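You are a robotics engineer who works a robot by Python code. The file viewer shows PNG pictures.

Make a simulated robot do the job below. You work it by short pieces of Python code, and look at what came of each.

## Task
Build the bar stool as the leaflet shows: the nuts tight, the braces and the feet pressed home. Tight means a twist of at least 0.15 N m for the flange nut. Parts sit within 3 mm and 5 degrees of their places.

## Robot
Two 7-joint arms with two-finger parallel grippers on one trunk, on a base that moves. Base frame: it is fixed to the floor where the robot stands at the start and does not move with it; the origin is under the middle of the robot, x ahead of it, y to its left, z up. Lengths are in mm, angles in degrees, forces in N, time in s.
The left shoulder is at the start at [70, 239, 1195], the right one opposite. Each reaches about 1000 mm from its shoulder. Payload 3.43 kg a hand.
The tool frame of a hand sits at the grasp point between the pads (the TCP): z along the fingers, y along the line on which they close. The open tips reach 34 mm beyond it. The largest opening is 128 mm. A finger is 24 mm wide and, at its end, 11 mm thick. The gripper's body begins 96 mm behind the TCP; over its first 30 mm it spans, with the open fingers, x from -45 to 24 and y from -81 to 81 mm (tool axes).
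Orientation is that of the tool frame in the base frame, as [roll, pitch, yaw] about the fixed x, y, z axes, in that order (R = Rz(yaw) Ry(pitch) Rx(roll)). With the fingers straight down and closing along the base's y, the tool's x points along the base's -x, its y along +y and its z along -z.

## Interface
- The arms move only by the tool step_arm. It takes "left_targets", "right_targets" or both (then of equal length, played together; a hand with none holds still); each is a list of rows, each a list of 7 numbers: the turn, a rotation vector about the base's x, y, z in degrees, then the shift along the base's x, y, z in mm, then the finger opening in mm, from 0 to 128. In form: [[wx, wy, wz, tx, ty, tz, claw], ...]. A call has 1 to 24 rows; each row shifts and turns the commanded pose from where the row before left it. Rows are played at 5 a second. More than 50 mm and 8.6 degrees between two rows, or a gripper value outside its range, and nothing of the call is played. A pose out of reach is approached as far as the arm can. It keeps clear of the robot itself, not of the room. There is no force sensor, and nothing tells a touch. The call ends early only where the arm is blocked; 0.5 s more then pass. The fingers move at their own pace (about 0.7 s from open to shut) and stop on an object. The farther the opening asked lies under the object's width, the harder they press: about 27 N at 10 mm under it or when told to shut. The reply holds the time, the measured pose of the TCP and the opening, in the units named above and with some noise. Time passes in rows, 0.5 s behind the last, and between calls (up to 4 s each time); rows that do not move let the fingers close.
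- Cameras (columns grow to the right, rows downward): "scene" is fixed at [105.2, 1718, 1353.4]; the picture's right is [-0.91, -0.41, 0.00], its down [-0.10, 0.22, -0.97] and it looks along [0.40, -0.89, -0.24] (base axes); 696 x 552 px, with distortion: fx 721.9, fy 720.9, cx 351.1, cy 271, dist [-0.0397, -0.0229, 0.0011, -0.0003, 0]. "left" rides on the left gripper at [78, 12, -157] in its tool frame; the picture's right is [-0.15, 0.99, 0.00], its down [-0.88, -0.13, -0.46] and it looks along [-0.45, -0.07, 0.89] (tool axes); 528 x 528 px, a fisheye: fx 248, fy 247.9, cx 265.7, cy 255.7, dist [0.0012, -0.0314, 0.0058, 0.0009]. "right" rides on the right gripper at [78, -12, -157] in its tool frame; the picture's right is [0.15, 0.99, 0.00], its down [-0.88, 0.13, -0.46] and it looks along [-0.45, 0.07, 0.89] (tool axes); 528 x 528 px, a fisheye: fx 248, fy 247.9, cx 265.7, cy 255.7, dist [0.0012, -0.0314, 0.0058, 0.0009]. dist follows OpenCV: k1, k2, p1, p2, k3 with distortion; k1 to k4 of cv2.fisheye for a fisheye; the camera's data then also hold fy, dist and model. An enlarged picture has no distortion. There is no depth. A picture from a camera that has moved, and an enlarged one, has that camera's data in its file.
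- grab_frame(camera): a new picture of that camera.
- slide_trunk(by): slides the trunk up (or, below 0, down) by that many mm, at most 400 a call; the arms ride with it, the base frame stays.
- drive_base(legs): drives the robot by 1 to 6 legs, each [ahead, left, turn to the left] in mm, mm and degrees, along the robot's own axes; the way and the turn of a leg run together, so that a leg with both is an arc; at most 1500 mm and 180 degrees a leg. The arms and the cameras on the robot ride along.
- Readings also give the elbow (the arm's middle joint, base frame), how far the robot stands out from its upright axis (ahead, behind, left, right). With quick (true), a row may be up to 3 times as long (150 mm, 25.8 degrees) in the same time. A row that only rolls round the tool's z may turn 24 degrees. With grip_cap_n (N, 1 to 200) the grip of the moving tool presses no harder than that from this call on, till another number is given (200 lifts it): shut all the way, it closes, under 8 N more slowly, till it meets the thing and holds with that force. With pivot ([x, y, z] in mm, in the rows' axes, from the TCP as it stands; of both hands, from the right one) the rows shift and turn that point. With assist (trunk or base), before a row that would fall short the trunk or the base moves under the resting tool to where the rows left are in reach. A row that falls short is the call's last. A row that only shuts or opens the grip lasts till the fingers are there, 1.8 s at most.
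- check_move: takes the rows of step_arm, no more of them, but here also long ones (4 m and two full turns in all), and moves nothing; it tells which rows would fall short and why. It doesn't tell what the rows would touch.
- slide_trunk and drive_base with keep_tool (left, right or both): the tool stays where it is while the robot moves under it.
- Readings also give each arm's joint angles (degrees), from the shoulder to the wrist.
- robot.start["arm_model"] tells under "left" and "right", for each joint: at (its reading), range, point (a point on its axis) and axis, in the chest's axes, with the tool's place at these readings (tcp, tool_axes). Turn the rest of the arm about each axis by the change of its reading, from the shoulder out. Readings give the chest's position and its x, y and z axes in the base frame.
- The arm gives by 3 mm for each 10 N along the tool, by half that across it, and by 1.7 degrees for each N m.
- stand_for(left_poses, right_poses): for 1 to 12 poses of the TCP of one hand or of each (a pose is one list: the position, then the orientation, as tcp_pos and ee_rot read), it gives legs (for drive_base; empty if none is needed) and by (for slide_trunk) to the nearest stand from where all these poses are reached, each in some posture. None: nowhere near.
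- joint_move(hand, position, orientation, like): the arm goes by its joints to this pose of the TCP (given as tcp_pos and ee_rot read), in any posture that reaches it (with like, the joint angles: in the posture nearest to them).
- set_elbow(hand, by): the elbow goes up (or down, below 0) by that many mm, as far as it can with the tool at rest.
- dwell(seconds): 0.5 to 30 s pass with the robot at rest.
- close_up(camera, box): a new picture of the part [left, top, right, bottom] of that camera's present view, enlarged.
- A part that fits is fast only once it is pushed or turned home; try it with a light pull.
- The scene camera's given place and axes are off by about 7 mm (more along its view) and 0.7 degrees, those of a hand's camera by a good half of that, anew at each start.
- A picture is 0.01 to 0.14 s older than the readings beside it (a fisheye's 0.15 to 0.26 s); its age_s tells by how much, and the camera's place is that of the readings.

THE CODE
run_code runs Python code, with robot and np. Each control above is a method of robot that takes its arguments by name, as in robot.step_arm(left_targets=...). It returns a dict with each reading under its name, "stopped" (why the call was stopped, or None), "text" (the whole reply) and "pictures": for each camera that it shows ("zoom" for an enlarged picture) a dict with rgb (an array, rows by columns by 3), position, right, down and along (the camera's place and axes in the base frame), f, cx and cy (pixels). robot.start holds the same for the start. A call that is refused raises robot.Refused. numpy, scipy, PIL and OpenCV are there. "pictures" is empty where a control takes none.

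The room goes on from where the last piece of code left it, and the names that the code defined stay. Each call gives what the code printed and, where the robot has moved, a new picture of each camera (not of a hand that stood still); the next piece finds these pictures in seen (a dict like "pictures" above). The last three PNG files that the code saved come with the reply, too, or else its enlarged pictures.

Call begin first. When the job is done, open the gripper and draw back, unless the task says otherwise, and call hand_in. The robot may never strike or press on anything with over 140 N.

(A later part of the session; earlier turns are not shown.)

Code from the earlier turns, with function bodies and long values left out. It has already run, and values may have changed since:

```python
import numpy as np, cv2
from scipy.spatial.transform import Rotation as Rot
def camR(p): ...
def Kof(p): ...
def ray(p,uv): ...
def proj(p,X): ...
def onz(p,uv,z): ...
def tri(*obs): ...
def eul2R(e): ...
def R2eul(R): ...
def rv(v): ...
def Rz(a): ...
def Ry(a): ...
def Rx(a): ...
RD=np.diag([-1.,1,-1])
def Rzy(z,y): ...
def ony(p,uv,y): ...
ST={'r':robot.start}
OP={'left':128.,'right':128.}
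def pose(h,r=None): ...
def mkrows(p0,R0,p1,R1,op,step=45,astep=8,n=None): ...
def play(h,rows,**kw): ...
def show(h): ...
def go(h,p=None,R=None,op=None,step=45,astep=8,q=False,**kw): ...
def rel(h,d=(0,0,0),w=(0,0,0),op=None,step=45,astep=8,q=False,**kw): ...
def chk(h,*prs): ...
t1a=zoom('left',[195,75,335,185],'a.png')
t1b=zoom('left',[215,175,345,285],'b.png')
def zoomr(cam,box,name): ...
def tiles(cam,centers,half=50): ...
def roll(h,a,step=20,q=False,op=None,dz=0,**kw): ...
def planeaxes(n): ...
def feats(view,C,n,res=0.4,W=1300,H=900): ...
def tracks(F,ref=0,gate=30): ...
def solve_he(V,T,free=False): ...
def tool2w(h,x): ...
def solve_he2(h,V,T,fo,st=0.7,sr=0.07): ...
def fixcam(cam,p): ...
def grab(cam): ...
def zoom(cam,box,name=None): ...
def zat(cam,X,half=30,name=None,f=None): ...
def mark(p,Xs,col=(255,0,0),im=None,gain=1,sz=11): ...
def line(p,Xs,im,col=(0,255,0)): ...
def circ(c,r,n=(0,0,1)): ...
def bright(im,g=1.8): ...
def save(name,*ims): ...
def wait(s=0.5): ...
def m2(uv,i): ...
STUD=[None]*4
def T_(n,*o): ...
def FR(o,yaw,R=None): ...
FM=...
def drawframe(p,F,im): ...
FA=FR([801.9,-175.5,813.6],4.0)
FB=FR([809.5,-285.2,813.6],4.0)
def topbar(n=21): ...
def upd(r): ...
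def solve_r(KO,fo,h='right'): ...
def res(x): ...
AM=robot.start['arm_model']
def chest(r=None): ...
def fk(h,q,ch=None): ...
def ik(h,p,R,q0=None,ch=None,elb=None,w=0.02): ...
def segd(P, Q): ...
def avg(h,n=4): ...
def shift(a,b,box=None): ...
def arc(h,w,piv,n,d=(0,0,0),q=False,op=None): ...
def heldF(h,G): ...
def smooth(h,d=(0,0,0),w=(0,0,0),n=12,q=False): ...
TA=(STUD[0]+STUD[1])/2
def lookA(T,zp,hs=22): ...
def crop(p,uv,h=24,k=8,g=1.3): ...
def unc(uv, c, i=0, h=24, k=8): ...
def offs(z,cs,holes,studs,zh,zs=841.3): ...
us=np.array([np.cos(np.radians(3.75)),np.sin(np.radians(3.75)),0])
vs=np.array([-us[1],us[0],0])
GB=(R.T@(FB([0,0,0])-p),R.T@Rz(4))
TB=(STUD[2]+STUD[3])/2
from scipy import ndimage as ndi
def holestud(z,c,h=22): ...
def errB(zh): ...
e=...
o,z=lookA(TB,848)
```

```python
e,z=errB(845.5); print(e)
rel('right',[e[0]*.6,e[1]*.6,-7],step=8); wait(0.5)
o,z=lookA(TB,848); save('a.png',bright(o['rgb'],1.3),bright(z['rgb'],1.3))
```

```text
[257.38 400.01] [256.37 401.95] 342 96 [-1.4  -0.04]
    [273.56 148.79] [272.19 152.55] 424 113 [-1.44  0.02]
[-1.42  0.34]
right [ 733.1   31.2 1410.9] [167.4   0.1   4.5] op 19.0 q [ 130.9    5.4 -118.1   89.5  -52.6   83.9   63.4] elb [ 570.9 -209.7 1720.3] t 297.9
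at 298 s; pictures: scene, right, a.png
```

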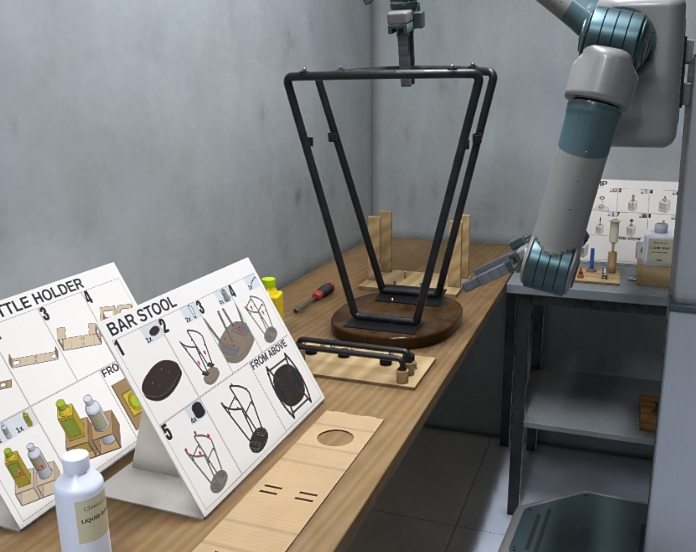

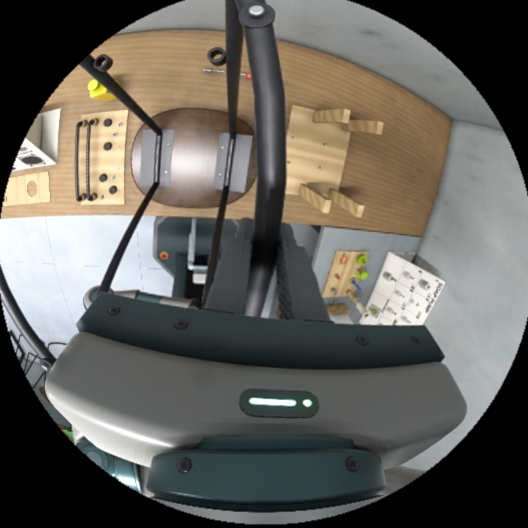

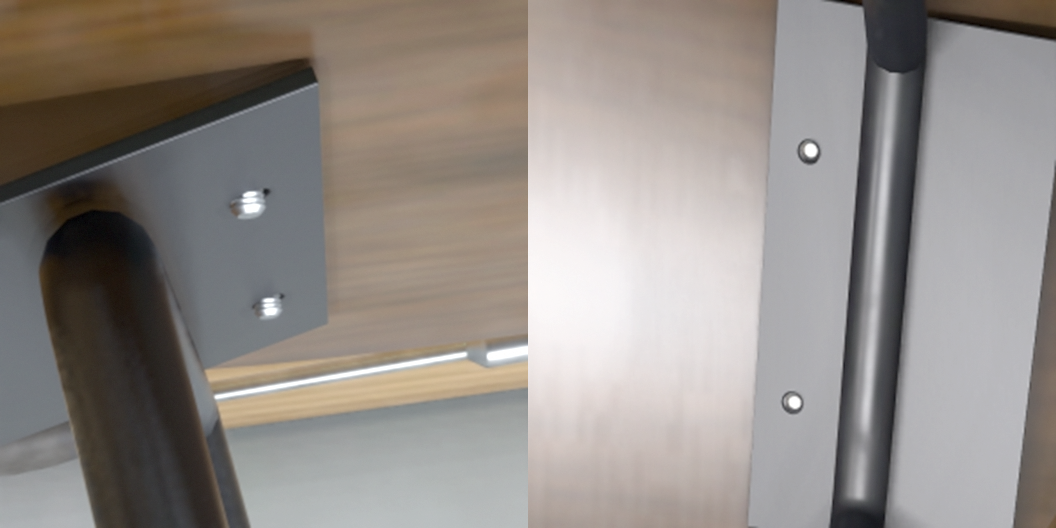

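```python
piv=np.r_[(TB+13*vs)[:2],830]
p,R=pose('right'); pe=piv+rv(us*12.5)@(p-piv); print(pe)
arc('right',us*6.25,piv,10,d=[0,0,-2.5]); wait()
arc('right',us*6.25,piv,10,d=[-1.5,0,-2.5]); wait()
FB2=FR(np.r_[TB[:2],833.0],3.8)
o2=zat('left',TB+[-60,-40,-8],45); save('a.png',drawframe(o2,FB2,bright(o2['rgb'],1.5)))
```

```text
[ 740.62  -94.88 1395.33]
right [ 735.7  -32.6 1406.2] [173.9   0.2   4.5] op 19.0 q [ 131.    16.4 -118.9   96.7  -54.4   79.4   60.7] elb [ 563.7 -293.3 1716.2] t 301.0
right [ 738.3  -94.9 1393.9] [180.    0.1   4.4] op 19.0 q [ 130.2   27.1 -120.1  101.4  -56.5   76.1   56.2] elb [ 548.7 -366.8 1695. ] t 304.0
at 305 s; pictures: scene, right, a.png
```

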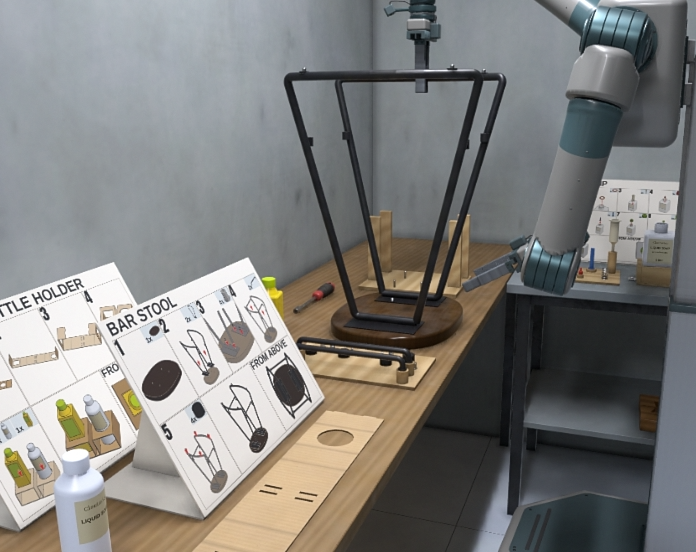

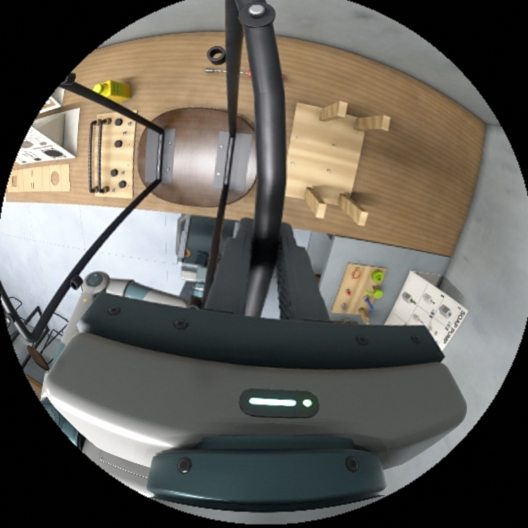

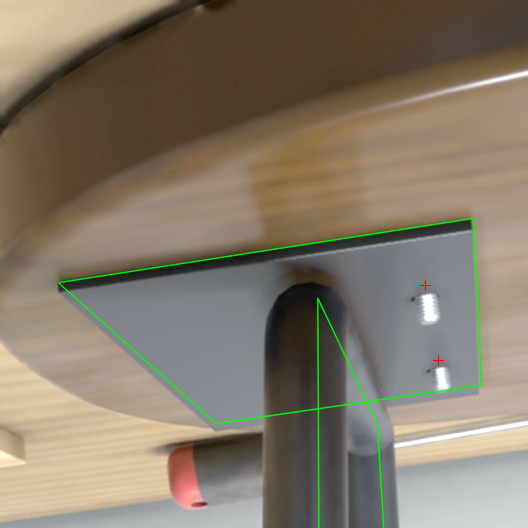

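```python
rel('right',[0,0,-5],step=2.5); wait(); o1=zat('left',TB+[-60,-40,-8],45)
rel('right',op=26); rel('right',op=60); rel('right',[0,0,90]); wait()
o2=zat('left',TB+[-60,-40,-8],45); save('a.png',drawframe(o1,FB2,bright(o1['rgb'],1.5)),drawframe(o2,FB2,bright(o2['rgb'],1.5)))
```

```text
right [ 738.3  -95.4 1393.9] [180.    0.1   4.4] op 19.0 q [ 130.1   27.2 -120.1  101.4  -56.5   76.1   56.1] elb [ 546.8 -367.5 1695.1] t 305.2
right [ 739.   -94.7 1385.8] [180.    0.1   4.4] op 26.0 q [ 129.5   27.2 -120.4  102.   -57.2   75.2   56.7] elb [ 554.3 -370.  1688.7] t 307.4
right [ 738.8  -94.2 1385.9] [-179.9    0.2    4.4] op 59.8 q [ 129.4   27.1 -120.3  102.   -57.1   75.3   56.6] elb [ 553.1 -365.8 1691. ] t 307.9
right [ 738.6  -94.4 1476.3] [-179.9    0.1    4.4] op 59.8 q [ 135.2   26.  -117.2   94.3  -50.5   84.7   52.1] elb [ 528.3 -362.9 1723.7] t 309.4
at 310 s; pictures: scene, right, a.png
```

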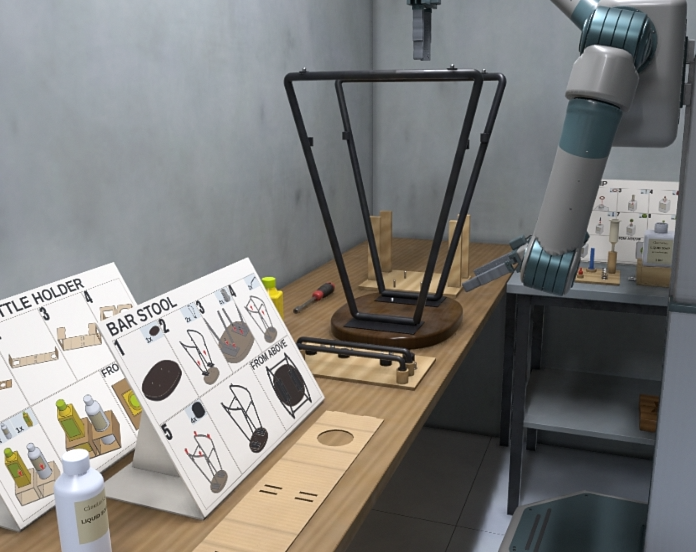

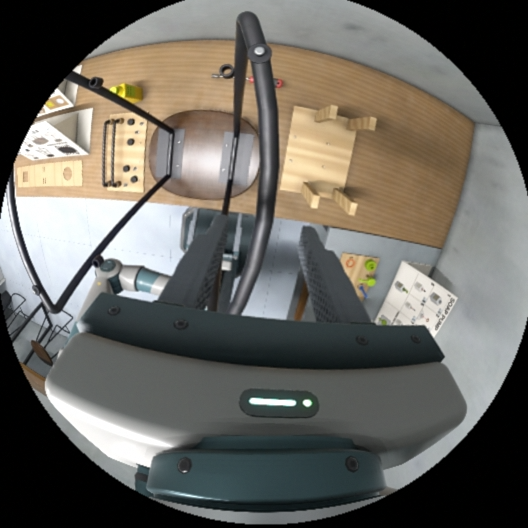

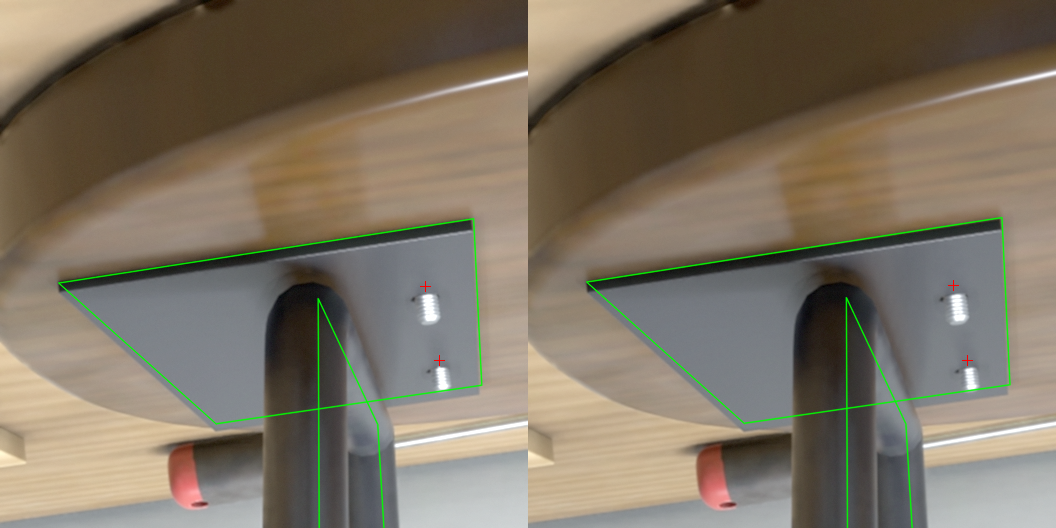

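```python
f=grab('left'); a=zat('left',STUD[2]+[-15,0,-3],22,f=f); b=zat('left',STUD[0]+[-15,0,-3],22,f=f)
save('a.png',mark(a,[STUD[2]-[0,0,h] for h in (0,2,4,6,8,10)],gain=1.5,sz=5),mark(b,[STUD[0]-[0,0,h] for h in (0,2,4,6,8,10)],gain=1.5,sz=5))
```

```text
at 310 s; pictures: a.png
```

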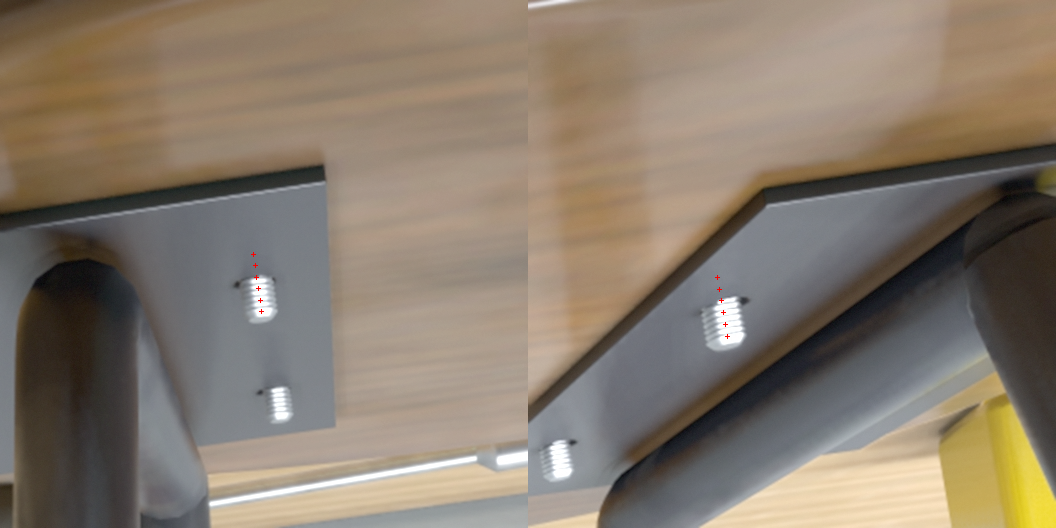

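```python
FA2=FR(np.r_[TA[:2],835.0],183.75); FB2=FR(np.r_[TB[:2],835.0],3.8)
chk('left',([450,60,920],RD),([450,390,930],RD),([640,400,900],RD))
go('left',[480,30,930],Rzy([0.4,0,-0.9],[0,1,0])); go('left',[445,100,930],RD); go('left',[445,400,930],RD); go('left',[640,400,910],RD); wait()
f=grab('left')
NUT0=[[587.5,398,817],[652,361,817],onz(fixcam('left',t1b),(159,298),818),onz(fixcam('left',t1b),(139,370),818)]; print(NUT0)
nA=[zat('left',X,22,f=f) for X in NUT0]; save('a.png',*nA[:2]); 
Sg=zoom('scene',[320,150,470,330],'b.png')
```

```text
every row is in reach
left [479.2  30.  927.9] [-179.9   24.  -179.9] op 127.4 q [   9.6   12.9  -74.1  124.7  -11.1 -107.9   70.8] elb [ 317.3  344.8 1037.2] t 311.5
left [446.   99.9 929.9] [179.9   0.1 179.8] op 127.4 q [  11.6   19.9  -62.9  129.4   21.1 -115.3   72.3] elb [ 336.9  397.7 1050.2] t 313.4
left [444.4 399.6 931.1] [-179.9   -0.1  179.9] op 127.4 q [  5.1  68.9 -53.3 133.8  40.4 -75.4  61.8] elb [ 273.9  668.8 1276.8] t 316.4
left [640.4 401.3 909.5] [-180.    -0.1 -179.7] op 127.4 q [ 25.2  52.6 -50.5 106.   52.3 -82.9  42.8] elb [ 373.4  603.4 1212. ] t 318.0
[[587.5, 398, 817], [652, 361, 817], array([782.26, 367.87, 818.  ]), array([814.19, 353.67, 818.  ])]
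at 318 s; pictures: scene, left, a.png, b.png
```

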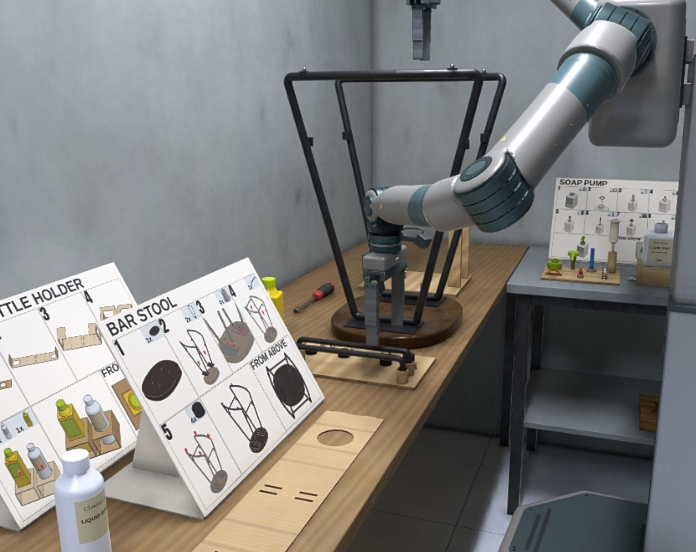

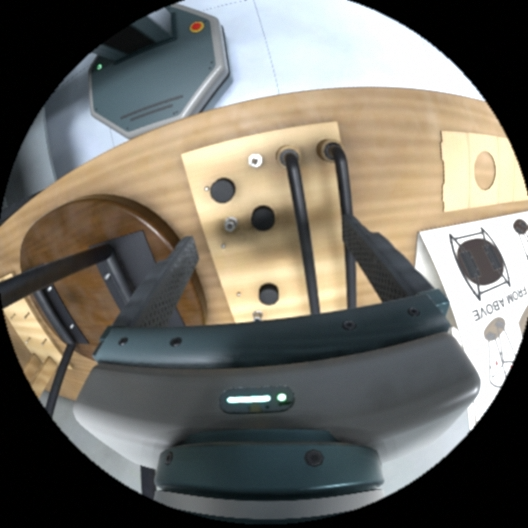

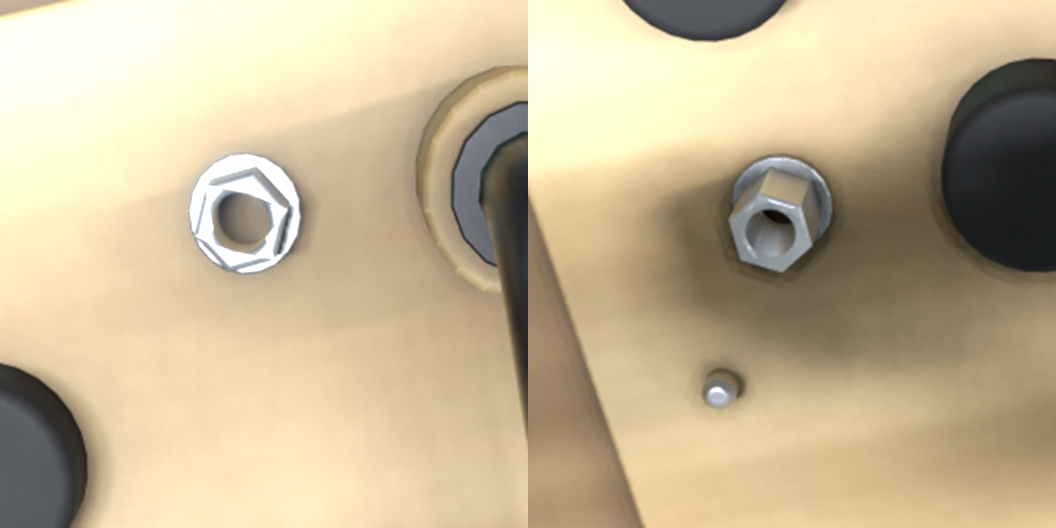

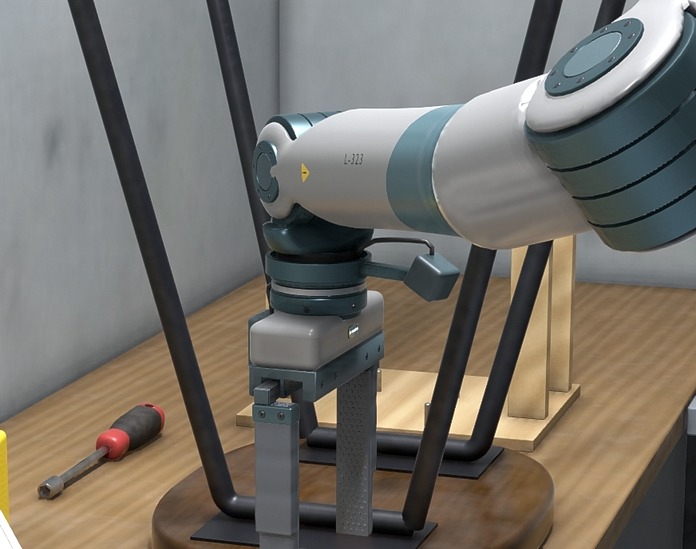

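```python
def boxl(lo,hi):
    x0,y0,z0=lo;x1,y1,z1=hi
    return np.array([[x0,y0,z0],[x1,y0,z0],[x1,y1,z0],[x0,y1,z0],[x0,y0,z0],[x0,y0,z1],[x1,y0,z1],[x1,y0,z0],[x1,y0,z1],[x1,y1,z1],[x1,y1,z0],[x1,y1,z1],[x0,y1,z1],[x0,y1,z0],[x0,y1,z1],[x0,y0,z1]],float)
def drawgrip(p,h,im):
    tp,R=pose(h); s=1 if h=='left' else -1
    for lo,hi in [((-24,-72,-150),(24,72,-96)),((-45,-35,-150),(-24,35,-100)),((65,s*12-18,-190),(105,s*12+18,-150))]:
        line(p,tp+boxl(lo,hi)@R.T,im)
    for zz,r in [(-160,36),(-185,38)]: line(p,circ(tp+R[:,2]*zz,r,R[:,2]),im)
    pts=fk(h,ST['r'][h+'_joint angles'])[0]
    for c,r in [(pts[5],45),(pts[4],50),(pts[3],65)]: line(p,circ(c,r,c-p['position']),im,(255,255,0))
    return im
im1=drawgrip(Sg,'left',Sg['rgb'].copy())
go('left',[720,420,910],Rz(-70)@RD); wait()
f=grab('left'); nB=[zat('left',X,22,f=f) for X in NUT0]
Sg2=zoom('scene',[280,150,470,330]); im2=drawgrip(Sg2,'left',Sg2['rgb'].copy())
save('b.png',im1,im2); save('a.png',*[p['rgb'][100:428,100:428] for p in nB])
```

```text
left [721.2 419.5 910.9] [-179.7    0.   109.8] op 127.4 q [ 39.6  50.1 -61.6  91.4  59.5 -78.2 -33.8] elb [ 438.3  590.9 1236.2] t 320.8
at 321 s; pictures: scene, left, b.png, a.png
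```

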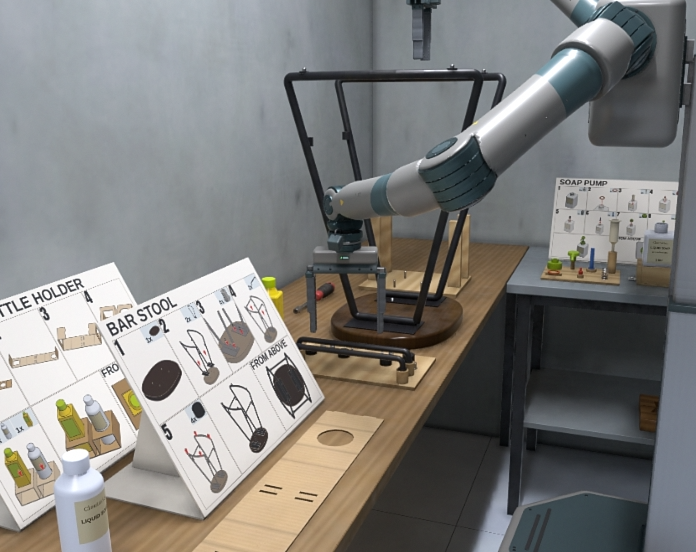

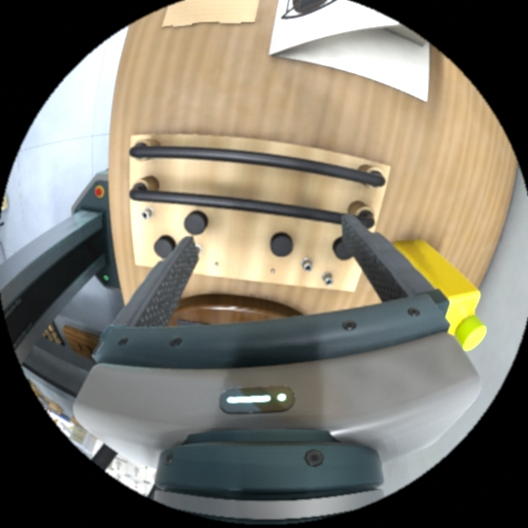

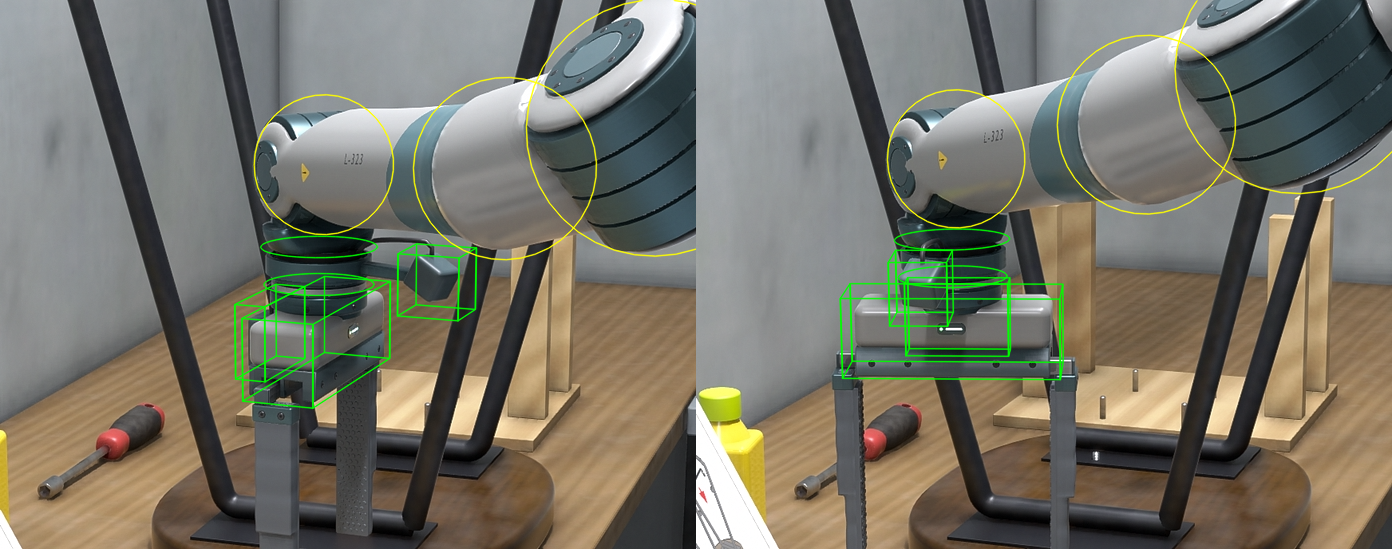

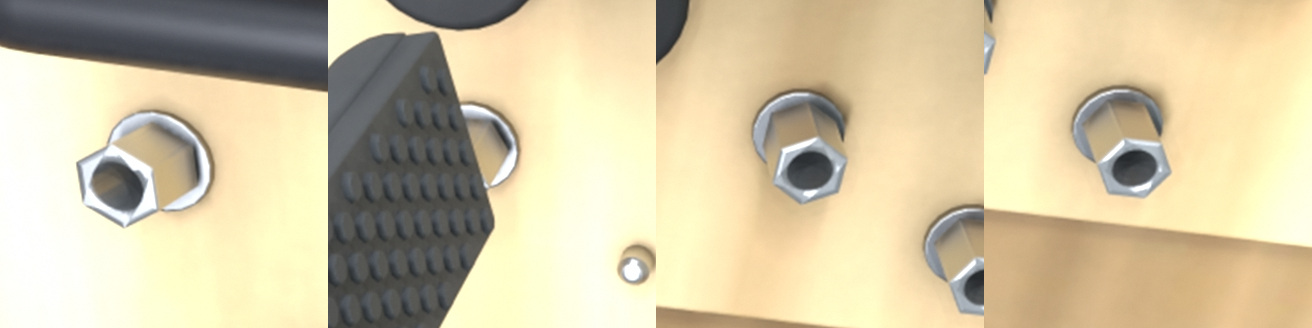

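```python
def m3(uv,i): return (uv[0]-328*i+100,uv[1]+100)
X,e=tri((nA[0],(242,221)),(nB[0],m3((117,184),0))); print(X,e); zt=X[2]
def hexfit(p,uvs,z):
    P=onz(p,uvs,z); c=P.mean(0); a=np.degrees(np.arctan2(P[:,1]-c[1],P[:,0]-c[0])); ang=np.degrees(np.angle(np.exp(1j*np.radians(a*6)).mean()))/6
    print('c',c,'R',np.linalg.norm(P-c,axis=1).mean(),'corner angle',ang); return c,ang
NUT=[None]*4
NUT[0]=hexfit(nB[0],[m3(u,0) for u in [(76,161),(110,143),(151,166),(157,208),(124,226),(83,202)]],zt)
hexfit(nA[0],[(207,187),(254,174),(289,207),(280,252),(236,267),(197,235)],zt)
NUT[1]=hexfit(nA[1],[(u-528,v) for u,v in [(758,195),(800,204),(813,244),(781,272),(738,260),(729,220)]],zt)
NUT[2]=hexfit(nB[2],[m3(u,2) for u in [(815,136),(846,159),(840,191),(803,205),(774,182),(779,150)]],zt)
NUT[3]=hexfit(nB[3],[m3(u,3) for u in [(1125,138),(1160,141),(1171,172),(1144,199),(1110,194),(1099,164)]],zt)
ims=[]
for p,(c,a) in [(nB[0],NUT[0]),(nA[1],NUT[1]),(nB[2],NUT[2])]:
    im=p['rgb'].copy()
    for h,r in [(0,3.2),(16,7)]: line(p,circ(c-[0,0,h],r),im)
    ims.append(cv2.resize(im[150:350,150:350],None,fx=2,fy=2))
save('a.png',*ims)
```

```text
[580.91 396.64 820.34] [0.09 0.09]
c [580.93 396.49 820.34] R 5.631867728154956 corner angle -23.069396755913285
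c [580.85 396.94 820.34] R 5.490635789498051 corner angle -20.475015330705705
c [645.68 359.07 820.34] R 5.760773979135415 corner angle 4.334304354692089
c [780.58 367.56 820.34] R 5.724151077194576 corner angle -25.02816404750493
c [812.29 353.45 820.34] R 5.713045984135399 corner angle 4.605955898417084
at 321 s; pictures: a.png
```

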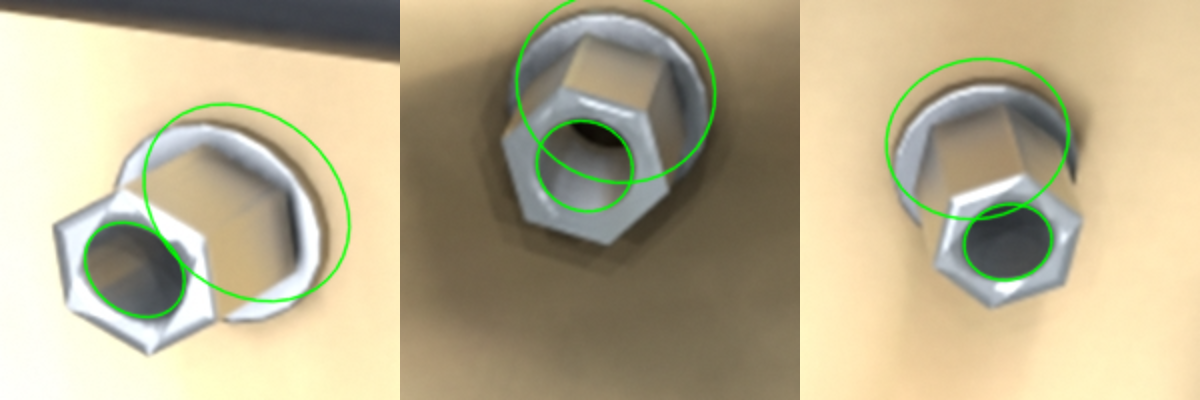

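```python
lib5=r'''
from scipy.spatial import cKDTree
def samp(A,s=4):
    A=np.array(A,float); return np.vstack([np.linspace(A[i],A[i+1],max(2,int(np.linalg.norm(A[i+1]-A[i])/s)+1)) for i in range(len(A)-1)])
def boxpts(lo,hi,s=8):
    g=[np.linspace(a,b,max(2,int((b-a)/s)+1)) for a,b in zip(lo,hi)]; return np.array(np.meshgrid(*g)).reshape(3,-1).T
OBS={}
def setobs(name,P,r): OBS[name]=(np.array(P,float).reshape(-1,3),r)
def boxd(P,lo,hi):
    lo=np.array(lo,float);hi=np.array(hi,float); q=np.abs(P-(lo+hi)/2)-(hi-lo)/2
    return np.linalg.norm(np.maximum(q,0),axis=1)+np.minimum(q.max(1),0)
def capd(P,a,b,ra,rb):
    d=b-a; t=np.clip((P-a)@d/(d@d),0,1); return np.linalg.norm(P-a-t[:,None]*d,axis=1)-(ra+(rb-ra)*t)
def clear(h,p,R,pts=None,op=None,skip=(),fingers=True):
    op=OP[h] if op is None else op; s=1 if h=='left' else -1; out=[]
    for name,(P,r) in OBS.items():
        if name in skip: continue
        L=(P-p)@R; hw=max(66,op/2+18)
        parts={'body':boxd(L,(-24,-hw,-150),(24,hw,-96)),'bump':boxd(L,(-45,-40,-150),(-24,40,-100)),'cam':boxd(L,(36,s*12-16,-192),(101,s*12+16,-152)),
               'neck':capd(L,np.array([0,0,-150.]),np.array([0,0,-236.]),37,40)}
        if fingers:
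            for k in (-1,1):
                a,b=sorted([k*op/2,k*(op/2+11)]); parts['tip%d'%k]=boxd(L,(-12,a,0),(12,b,34))
                a,b=sorted([k*op/2,k*(op/2+17)]); parts['fin%d'%k]=boxd(L,(-13,a,-96),(13,b,10))
        if pts is not None:
            parts['wrist']=np.linalg.norm(P-pts[5],axis=1)-50; parts['fore']=capd(P,pts[5],pts[3],42,56); parts['elbow']=np.linalg.norm(P-pts[3],axis=1)-72; parts['upper']=capd(P,pts[3],pts[1],60,65)
        for k,v in parts.items(): out.append((round(float(v.min()-r),1),k,name))
    out.sort(); return out
def clr(h,n=3,**kw):
    p,R=pose(h); return clear(h,p,R,fk(h,ST['r'][h+'_joint angles'])[0]+(p-fk(h,ST['r'][h+'_joint angles'])[1]),**kw)[:n]
def sim(h,way,q0=None,ch=None,start=None,op=None,skip=(),step=25,verbose=True,fingers=True):
    p0,R0=start or pose(h); q=np.array(ST['r'][h+'_joint angles'] if q0 is None else q0,float); worst=[]
    for p,R in way:
        p=np.array(p,float); w=Rot.from_matrix(R@R0.T).as_rotvec(degrees=True); n=int(max(1,np.linalg.norm(p-p0)/step,np.linalg.norm(w)/8)); m=(1e9,);em=0
        for i in range(1,n+1):
            pi=p0+(p-p0)*i/n; Ri=rv(w*i/n)@R0; q,e,pts=ik(h,pi,Ri,q,ch); em=max(em,e); m=min(m,clear(h,pi,Ri,pts,op,skip,fingers)[0])
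        if verbose: print(p,'err %.1f'%em,m,'q',np.round(q),'elb',np.round(pts[3]))
        worst.append((m[0],em)); p0,R0=p,R
    return q,worst
def chat(x,y,z,yaw=0): return (np.array([x+3,y+1,z],float),Rz(yaw)@Ry(0.2))
'''
open('lib5.py','w').write(lib5); exec(lib5)
def setframes():
    for n,F in (('A',FA2),('B',FB2)):
        T=FM['tube']; setobs(n+'tube',F(samp(T[:-1])),9.5); setobs(n+'base',F(samp(T[-2:],2)),9.5)
        setobs(n+'sock',np.vstack([F(samp([[s*178.6,-41.2,415],[s*178.6,-41.2,428]])) for s in (-1,1)]),11)
        setobs(n+'pin',np.vstack([F(samp([[s*161.4,-94.3,570],[s*161.4,-94.3,578]])) for s in (-1,1)]),6)
setframes()
setobs('posts',np.vstack([F(boxpts((a,-68,0),(b,-52,192))) for F in (FA,FB) for a,b in ((-140,-105),(105,140))]),0)
setobs('bottle',boxpts((900,365,800),(970,440,975),12),0)
setobs('leaflet',np.vstack([samp([[655+t*175,600,802+t*250],[645+t*175,1020,802+t*250]],12) for t in np.linspace(0,1,25)]+[boxpts((660,600,802),(850,1000,804),20)]),3)
setobs('table',boxpts((530,-400,795),(1150,1000,801),15),0)
setobs('seat',np.vstack([[723.9,108.3,826]+np.c_[135*k*np.cos(t),180*k*np.sin(t),0*t]@Rz(3.8).T for k in np.linspace(0.05,1,20) for t in [np.linspace(0,6.28,int(120*k)+5)]]),6)
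print(clr('left',5)); print(ST['r']['chest position'])
def Rn(yaw,tilt=18): return Rz(yaw)@RD@Ry(tilt)
print(Rn(-90))
```

```text
[(75.7, 'tip1', 'table'), (76.2, 'tip-1', 'table'), (98.0, 'fin1', 'bottle'), (98.4, 'body', 'bottle'), (99.6, 'fin1', 'table')]
[174.0, 40.6, 1452.5]
[[-0.    1.   -0.  ]
 [ 0.95  0.    0.31]
 [ 0.31  0.   -0.95]]
at 321 s; pictures: none, as the robot has not moved
```

```python
tA=fixcam('left',t1a); tB=fixcam('left',t1b)
rel('left',op=60); wait()
tC=zoom('left',[120,130,240,270]); tD=zoom('left',[260,150,400,290]); save('a.png',tC,tD)
```

```text
left [720.9 419.9 911. ] [-179.6    0.1  109.8] op 60.5 q [ 39.6  50.2 -61.5  91.4  59.6 -78.2 -33.8] elb [ 438.3  590.9 1236.2] t 322.3
at 323 s; pictures: scene, left, a.png
```

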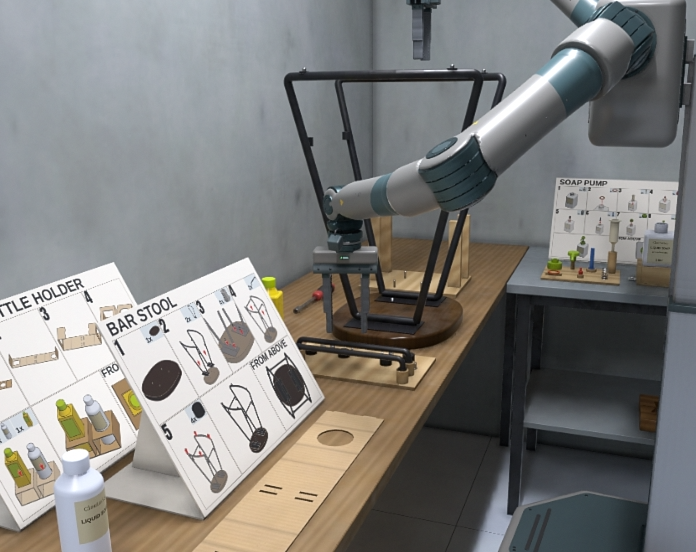

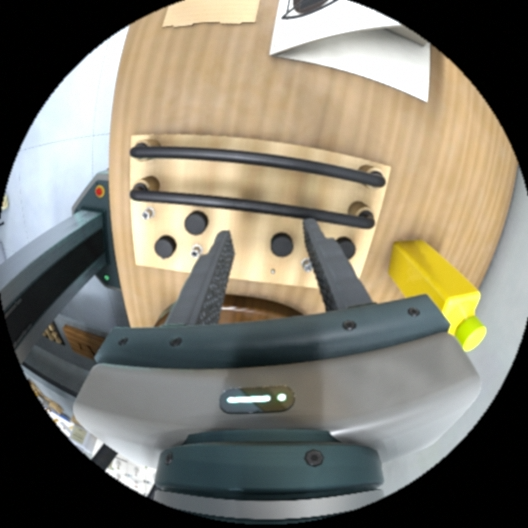

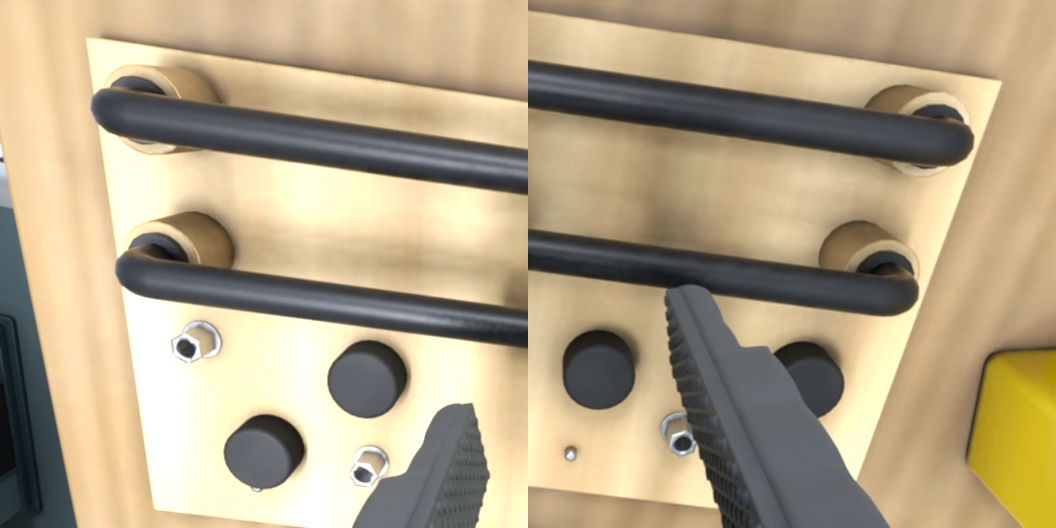

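```python
FOOT=[]
for a,b in [((tC,(257,455)),(tA,(142,290))),((tC,(363,383)),(tA,(242,369))),((tD,(598-528,377)),(tB,(193,206))),((tD,(812-528,386)),(tB,(244,365)))]:
    X,e=tri(a,b); FOOT.append(X); print(X,e)
BR=[]
for a,b in [((tC,(140,270)),(tA,(303,176))),((tD,(895-528,292)),(tB,(364,388))),((tC,(115,111)),(tA,(417,146))),((tD,(950-528,142)),(tB,(473,369)))]:
    X,e=tri(a,b); BR.append(X); print(X,e)
im=tC['rgb'].copy(); im2=tD['rgb'].copy()
for X in FOOT:
    for p,i in ((tC,im),(tD,im2)):
        line(p,circ(X,13),i); line(p,circ([X[0],X[1],807.5],13),i)
save('a.png',im,im2)
```

```text
[605.95 358.02 819.87] [1.06 1.06]
[643.44 395.94 821.25] [0.59 0.59]
[743.24 388.43 822.29] [0.73 0.73]
[819.09 399.05 817.5 ] [0.46 0.46]
[581.91 429.98 849.43] [0.19 0.19]
[818.24 446.09 851.3 ] [0.64 0.64]
[579.42 472.67 851.84] [0.06 0.06]
[815.59 488.95 852.04] [0.6 0.6]
at 323 s; pictures: a.png
```

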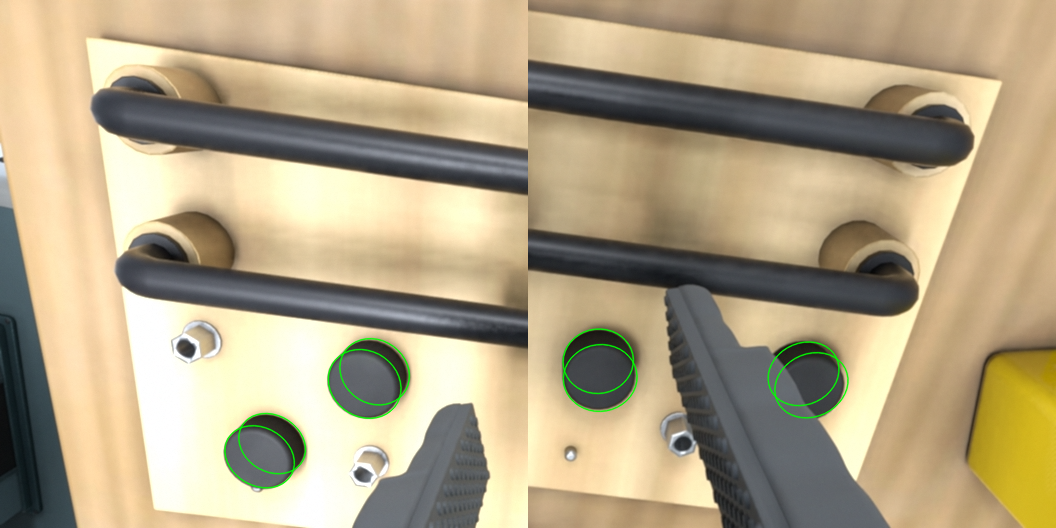

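```python
def cylpts(c,r,z0,z1): return np.vstack([circ([c[0],c[1],z],r) for z in np.linspace(z0,z1,5)])
for i,X in enumerate(FOOT): setobs('foot%d'%i,cylpts(X,13,808,821),0)
for i in range(4): setobs('nut%d'%i,cylpts(NUT[i][0],6,808,820.3),0)
for i in (0,2):
    setobs('brace%d'%(i//2),np.vstack([samp([np.r_[BR[i][:2],830],np.r_[BR[i][:2],854],np.r_[BR[i+1][:2],854],np.r_[BR[i+1][:2],830]],2)]),6.5)
setobs('holders',np.vstack([cylpts(X,14,808,832) for X in BR]),0)
setobs('tpins',[[602,339.5,810],[671.5,344.5,810],[741.5,349.3,810]],2.5)
TILT=16
def nutpose(top,yaw,dz=0):
    R=Rn(yaw,TILT); return np.array(top)+[0,0,-7+dz]-R@[3,0,34],R
for i,(c,a) in enumerate(NUT):
    for k in range(6):
        yaw=(a+30+60*k-90+180)%360-180; p,R=nutpose(c,yaw); q,e,pts=ik('left',p,R)
        print(i,round(yaw),round(e),clear('left',p,R,pts,op=20,skip=('nut%d'%i,'table'))[:2],np.round(q))
```

```text
0 -83 0 [(10.0, 'tip1', 'foot0'), (11.2, 'tip1', 'holders')] [ 31.  48. -73. 106.  38. -88. -23.]
0 -23 0 [(-1.7, 'tip1', 'holders'), (3.3, 'fin1', 'brace0')] [ 28.  46. -59.  95.  54. -90.  19.]
0 37 0 [(-9.5, 'fin1', 'brace0'), (-5.3, 'tip1', 'holders')] [ 19.  49. -46.  93.  65. -81.  65.]
0 97 0 [(-3.0, 'fin-1', 'brace0'), (-0.5, 'tip-1', 'holders')] [ -5.  21.   9. 101.  38. -97.  95.]
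0 157 0 [(-3.8, 'tip-1', 'holders'), (-2.3, 'fin-1', 'brace0')] [  41.   64.  -98.  112.   28.  -43. -128.]
0 -143 0 [(0.4, 'tip-1', 'holders'), (8.2, 'fin-1', 'holders')] [ 33.  56. -85. 114.  24. -71. -70.]
1 -56 0 [(5.1, 'tip-1', 'foot0'), (9.0, 'tip1', 'tpins')] [ 36.  38. -67.  90.  47. -92.  -7.]
1 4 0 [(2.9, 'tip1', 'foot1'), (7.1, 'tip-1', 'tpins')] [ 31.  39. -54.  82.  58. -91.  37.]
1 64 0 [(1.4, 'tip1', 'foot1'), (4.4, 'tip1', 'foot0')] [ 18.  41. -35.  88.  60. -83.  87.]
1 124 0 [(0.1, 'tip1', 'foot0'), (0.9, 'tip-1', 'foot1')] [  80.   45. -147.  100.   36.  -17. -138.]
1 -176 0 [(2.9, 'tip-1', 'foot1'), (10.0, 'tip-1', 'foot0')] [  42.   54.  -91.  108.   29.  -58. -102.]
1 -116 0 [(1.4, 'tip-1', 'foot0'), (6.5, 'tip1', 'tpins')] [ 38.  44. -81. 103.  34. -82. -50.]
2 -85 0 [(3.4, 'tip1', 'nut3'), (8.2, 'tip-1', 'foot2')] [ 47.  30. -74.  70.  46. -83. -43.]
2 -25 0 [(11.1, 'tip1', 'foot3'), (12.0, 'fin1', 'foot3')] [ 48.  24. -62.  50.  55. -88.  -3.]
2 35 0 [(2.7, 'tip-1', 'nut3'), (7.4, 'tip1', 'foot2')] [ 44.  27. -50.  48.  63. -85.  45.]
2 95 0 [(2.7, 'tip1', 'foot2'), (6.6, 'tip-1', 'nut3')] [ 28.  31. -28.  67.  54. -80. 103.]
2 155 0 [(12.4, 'tip-1', 'foot2'), (14.1, 'fin-1', 'foot2')] [  51.   47.  -89.   83.   57.  -45. -158.]
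2 -145 0 [(4.6, 'tip-1', 'foot2'), (6.9, 'tip1', 'nut3')] [ 48.  41. -84.  85.  41. -66. -89.]
3 -55 0 [(-7.8, 'wrist', 'Atube'), (0.2, 'fore', 'Atube')] [ 51.  21. -69.  49.  51. -84. -27.]
3 5 0 [(-4.3, 'bump', 'bottle'), (0.9, 'neck', 'bottle')] [ 53.  17. -58.  29.  60. -84.  12.]
3 65 0 [(-2.4, 'body', 'bottle'), (7.7, 'tip1', 'nut2')] [ 43.  26. -44.  46.  63. -80.  70.]
3 125 21 [(5.8, 'tip1', 'nut2'), (6.0, 'tip-1', 'foot3')] [  81.   32. -147.   77.   80.  -11. -172.]
3 -175 0 [(6.6, 'tip-1', 'nut2'), (11.1, 'tip-1', 'foot3')] [  51.   41.  -88.   81.   48.  -53. -122.]
3 -115 0 [(7.7, 'tip-1', 'nut2'), (16.3, 'fin-1', 'nut2')] [ 49.  31. -79.  72.  44. -75. -68.]
at 323 s; pictures: none, as the robot has not moved
```

```python
def ikc(h,p,R,ch,q0,op,skip=(),want=30):
    # best posture over elbow swivel
    best=None
    for dz in np.linspace(-320,320,9):
        q,e,pts=ik(h,p,R,q0,ch,elb=(p-R[:,2]*236)[2]+dz,w=0.005)
        if e>1.5: continue
        rg=np.array(AM[h]['range']); lim=np.minimum(q-rg[:,0],rg[:,1]-q).min()
        c=[x for x in clear(h,p,R,pts,op,skip) if x[1] in('fore','elbow','upper')][0]
        print('   dz',dz,c,'lim',round(lim),np.round(q),np.round(pts[3]))
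for base in [(168,-60,1452),(100,-60,1452)]:
  ch=chat(*base)
  for si,yaw in [(1,-86.2),(3,93.8)]:
    p,R=nutpose(STUD[si]+[0,0,12],yaw); print(base,si,clear('left',p,R,None,op=14)[:3])
    ikc('left',p,R,ch,[20,10,-40,100,20,-100,yaw+30],14)
```

```text
(168, -60, 1452) 1 [(6.3, 'tip-1', 'Abase'), (6.3, 'tip1', 'Abase'), (10.2, 'tip-1', 'seat')]
   dz -80.0 (26.8, 'fore', 'Atube') lim 11 [  22.   -3.   -7.   79.  -16. -104.  -83.] [ 428.  154. 1069.]
   dz 0.0 (-55.2, 'fore', 'Atube') lim 11 [  30.   16.  -38.   79.   17. -104.  -56.] [ 469.  277. 1105.]
   dz 80.0 (-1.8, 'fore', 'Atube') lim 22 [ 46.  26. -71.  79.  43. -93. -36.] [ 530.  342. 1185.]
   dz 160.0 (-0.2, 'upper', 'Atube') lim 37 [  62.   28. -100.   79.   61.  -78.  -25.] [ 584.  349. 1265.]
   dz 240.0 (-47.7, 'upper', 'Atube') lim 18 [  78.   21. -129.   79.   78.  -60.  -18.] [ 632.  309. 1345.]
   dz 320.0 (-52.6, 'upper', 'Atube') lim 0 [  85.   13. -147.   79.   90.  -47.  -16.] [ 654.  261. 1389.]
(168, -60, 1452) 3 [(6.3, 'tip-1', 'Bbase'), (6.3, 'tip1', 'Bbase'), (10.2, 'tip1', 'seat')]
   dz -80.0 (27.4, 'fore', 'Atube') lim 17 [ 22.  -3.  -7.  79.  16. -98. 104.] [ 428.  154. 1069.]
   dz 0.0 (-54.8, 'fore', 'Atube') lim 30 [ 30.  16. -38.  79.  43. -85. 126.] [ 469.  277. 1105.]
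   dz 80.0 (-2.2, 'fore', 'Atube') lim 32 [ 46.  26. -71.  79.  63. -67. 140.] [ 530.  342. 1185.]
   dz 160.0 (-0.6, 'upper', 'Atube') lim 25 [  62.   27. -100.   79.   78.  -50.  147.] [ 584.  348. 1265.]
   dz 240.0 (-48.1, 'upper', 'Atube') lim 18 [  78.   21. -129.   79.   96.  -31.  149.] [ 632.  309. 1345.]
   dz 320.0 (-51.9, 'upper', 'Atube') lim 0 [  85.   13. -147.   79.  117.  -18.  140.] [ 654.  260. 1389.]
(100, -60, 1452) 1 [(6.3, 'tip-1', 'Abase'), (6.3, 'tip1', 'Abase'), (10.2, 'tip-1', 'seat')]
   dz 0.0 (30.0, 'fore', 'Atube') lim 18 [ 33.  -3.  -6.  62. -16. -97. -81.] [ 428.  150. 1111.]
   dz 80.0 (-50.6, 'fore', 'Atube') lim 25 [ 48.  19. -63.  61.  38. -90. -48.] [ 487.  288. 1185.]
   dz 160.0 (-14.6, 'fore', 'Atube') lim 39 [ 63.  21. -98.  61.  65. -76. -37.] [ 535.  302. 1265.]
   dz 240.0 (-66.0, 'upper', 'Atube') lim 12 [  78.   14. -135.   61.   92.  -56.  -32.] [ 577.  259. 1345.]
(100, -60, 1452) 3 [(6.3, 'tip-1', 'Bbase'), (6.3, 'tip1', 'Bbase'), (10.2, 'tip1', 'seat')]
   dz 0.0 (30.8, 'fore', 'Atube') lim 19 [ 33.  -4.  -6.  62.  16. -91. 101.] [ 427.  149. 1111.]
   dz 80.0 (-51.0, 'fore', 'Atube') lim 41 [ 48.  18. -63.  61.  63. -70. 127.] [ 487.  287. 1185.]
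   dz 160.0 (-15.0, 'fore', 'Atube') lim 39 [ 64.  21. -98.  61.  88. -51. 133.] [ 535.  302. 1265.]
   dz 240.0 (-66.3, 'upper', 'Atube') lim 12 [  78.   14. -135.   61.  124.  -32.  124.] [ 577.  258. 1345.]
at 323 s; pictures: none, as the robot has not moved
```

```python
for base in [(150,520,1400),(150,640,1300)]:
  ch=chat(*base)
  for si,yaw in [(0,-86.2),(1,-86.2),(3,93.8)]:
    p,R=nutpose(STUD[si]+[0,0,12],yaw); print(base,'nut',si)
    ikc('right',p,R,ch,[70,30,-70,90,-70,90,-yaw-90],14)
  for si in (1,2):
    p=STUD[si]+[0,0,175]; print(base,'drv',si)
    ikc('right',p,RD,ch,[70,30,-70,90,-70,90,-90],30)
```

```text
(150, 520, 1400) nut 0
   dz -80.0 (54.4, 'fore', 'Atube') lim 6 [  15.   22.    2.   93. -142.  109.  -89.] [ 356.  121. 1025.]
   dz 0.0 (39.9, 'fore', 'Btube') lim 26 [  21.   42.  -27.   93. -118.   89.  -72.] [ 362.    2. 1105.]
   dz 80.0 (13.6, 'fore', 'Btube') lim 43 [  35.   54.  -56.   93. -106.   72.  -65.] [ 394.  -48. 1185.]
   dz 160.0 (-9.8, 'fore', 'Bsock') lim 51 [ 59.  57. -92.  93. -94.  55. -61.] [ 439.  -64. 1265.]
   dz 240.0 (-45.3, 'elbow', 'Btube') lim 17 [  83.   52. -130.   93.  -79.   36.  -63.] [ 498.  -42. 1345.]
   dz 320.0 (-40.3, 'elbow', 'Btube') lim 0 [  92.   45. -147.   93.  -66.   26.  -69.] [ 533.  -13. 1384.]
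(150, 520, 1400) nut 1
   dz -80.0 (-8.0, 'fore', 'Atube') lim 0 [  28.    8.   15.   77. -164.  111. -106.] [ 445.  209. 1042.]
   dz 0.0 (44.0, 'fore', 'Btube') lim 24 [  31.   34.  -27.   77. -122.   91.  -79.] [ 431.   51. 1105.]
   dz 80.0 (5.7, 'fore', 'Btube') lim 42 [  45.   46.  -60.   77. -103.   73.  -72.] [ 457.   -6. 1185.]
   dz 160.0 (-35.1, 'fore', 'Bsock') lim 52 [ 65.  48. -95.  77. -85.  56. -70.] [ 496.  -19. 1265.]
   dz 240.0 (-20.6, 'elbow', 'Btube') lim 14 [  84.   42. -133.   77.  -59.   38.  -78.] [ 548.   10. 1345.]
(150, 520, 1400) nut 3
(150, 520, 1400) drv 1
   dz -80.0 (30.3, 'elbow', 'Btube') lim 8 [  44.   40.  -40.   95. -123.  107. -145.] [ 476.   22. 1172.]
   dz 0.0 (-23.5, 'fore', 'Bsock') lim 23 [  59.   48.  -66.   95. -110.   92. -137.] [ 491.  -18. 1252.]
   dz 80.0 (-48.5, 'elbow', 'Btube') lim 38 [  78.   50.  -94.   95. -100.   77. -133.] [ 511.  -27. 1332.]
   dz 160.0 (-31.0, 'elbow', 'Btube') lim 25 [  95.   46. -122.   95.  -89.   62. -132.] [ 536.   -9. 1412.]
   dz 240.0 (56.1, 'elbow', 'Btube') lim 0 [ 108.   36. -147.   95.  -74.   44. -135.] [ 565.   40. 1487.]
(150, 520, 1400) drv 2
   dz -80.0 (-24.6, 'fore', 'Btube') lim 8 [  27.   52.  -19.   98. -122.  107. -161.] [ 370.  -52. 1172.]
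   dz 0.0 (-56.4, 'fore', 'Bsock') lim 18 [  40.   63.  -44.   98. -110.   92. -154.] [ 373.  -93. 1252.]
   dz 80.0 (-51.3, 'fore', 'Btube') lim 22 [  67.   69.  -83.   98. -100.   77. -150.] [ 390. -108. 1332.]
   dz 160.0 (-55.6, 'fore', 'Btube') lim 20 [  99.   66. -127.   98.  -90.   62. -148.] [ 420. -100. 1412.]
   dz 240.0 (-53.1, 'fore', 'Btube') lim 0 [ 112.   59. -147.   98.  -83.   51. -149.] [ 445.  -80. 1460.]
(150, 640, 1300) nut 0
   dz -80.0 (61.5, 'fore', 'Atube') lim 9 [  20.   45.   -6.   92. -117.  106.  -84.] [ 355.   99. 1025.]
   dz 0.0 (54.7, 'fore', 'Btube') lim 26 [  28.   59.  -29.   92. -102.   89.  -78.] [ 352.   41. 1105.]
   dz 80.0 (44.0, 'fore', 'Btube') lim 42 [ 48.  68. -64.  92. -89.  73. -76.] [ 369.   14. 1185.]
   dz 160.0 (33.2, 'fore', 'Bsock') lim 35 [  83.   68. -112.   92.  -76.   57.  -78.] [ 401.   12. 1265.]
   dz 240.0 (24.4, 'fore', 'Bsock') lim 0 [ 105.   61. -147.   92.  -59.   43.  -86.] [ 444.   36. 1333.]
(150, 640, 1300) nut 1
   dz -80.0 (25.8, 'fore', 'Atube') lim 5 [  33.   36.   -6.   76. -129.  110.  -92.] [ 438.  153. 1025.]
   dz 0.0 (60.0, 'fore', 'Btube') lim 24 [  42.   51.  -38.   76. -104.   91.  -83.] [ 427.   79. 1105.]
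   dz 80.0 (44.8, 'fore', 'Btube') lim 40 [ 61.  59. -74.  76. -86.  75. -82.] [ 441.   51. 1185.]
   dz 160.0 (28.3, 'fore', 'Bsock') lim 32 [  85.   58. -115.   76.  -67.   59.  -86.] [ 472.   54. 1265.]
   dz 240.0 (39.9, 'upper', 'Atube') lim 0 [ 101.   49. -147.   76.  -43.   46.  -97.] [ 511.   86. 1328.]
(150, 640, 1300) nut 3
(150, 640, 1300) drv 1
   dz -80.0 (56.1, 'fore', 'Asock') lim 9 [  57.   55.  -46.   92. -109.  106. -152.] [ 455.   64. 1172.]
   dz 0.0 (36.4, 'elbow', 'Bsock') lim 23 [  77.   60.  -78.   92.  -96.   91. -149.] [ 454.   43. 1252.]
   dz 80.0 (39.8, 'elbow', 'Btube') lim 23 [ 101.   59. -113.   92.  -85.   76. -149.] [ 462.   47. 1332.]
   dz 160.0 (50.1, 'upper', 'Atube') lim 3 [ 118.   51. -144.   92.  -71.   60. -152.] [ 482.   79. 1412.]
(150, 640, 1300) drv 2
   dz -80.0 (-5.0, 'fore', 'Bsock') lim 0 [  39.   66.  -25.   88. -110.  105. -172.] [ 360.   14. 1174.]
   dz 0.0 (-22.2, 'fore', 'Bsock') lim 3 [  65.   75.  -65.   87.  -96.   91. -169.] [ 352.   -6. 1252.]
   dz 80.0 (-15.5, 'fore', 'Bsock') lim 3 [ 110.   74. -124.   87.  -84.   76. -169.] [ 362.   -4. 1332.]
   dz 160.0 (0.1, 'fore', 'Bsock') lim 0 [ 125.   69. -147.   87.  -76.   67. -170.] [ 376.    7. 1376.]
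at 323 s; pictures: none, as the robot has not moved
```

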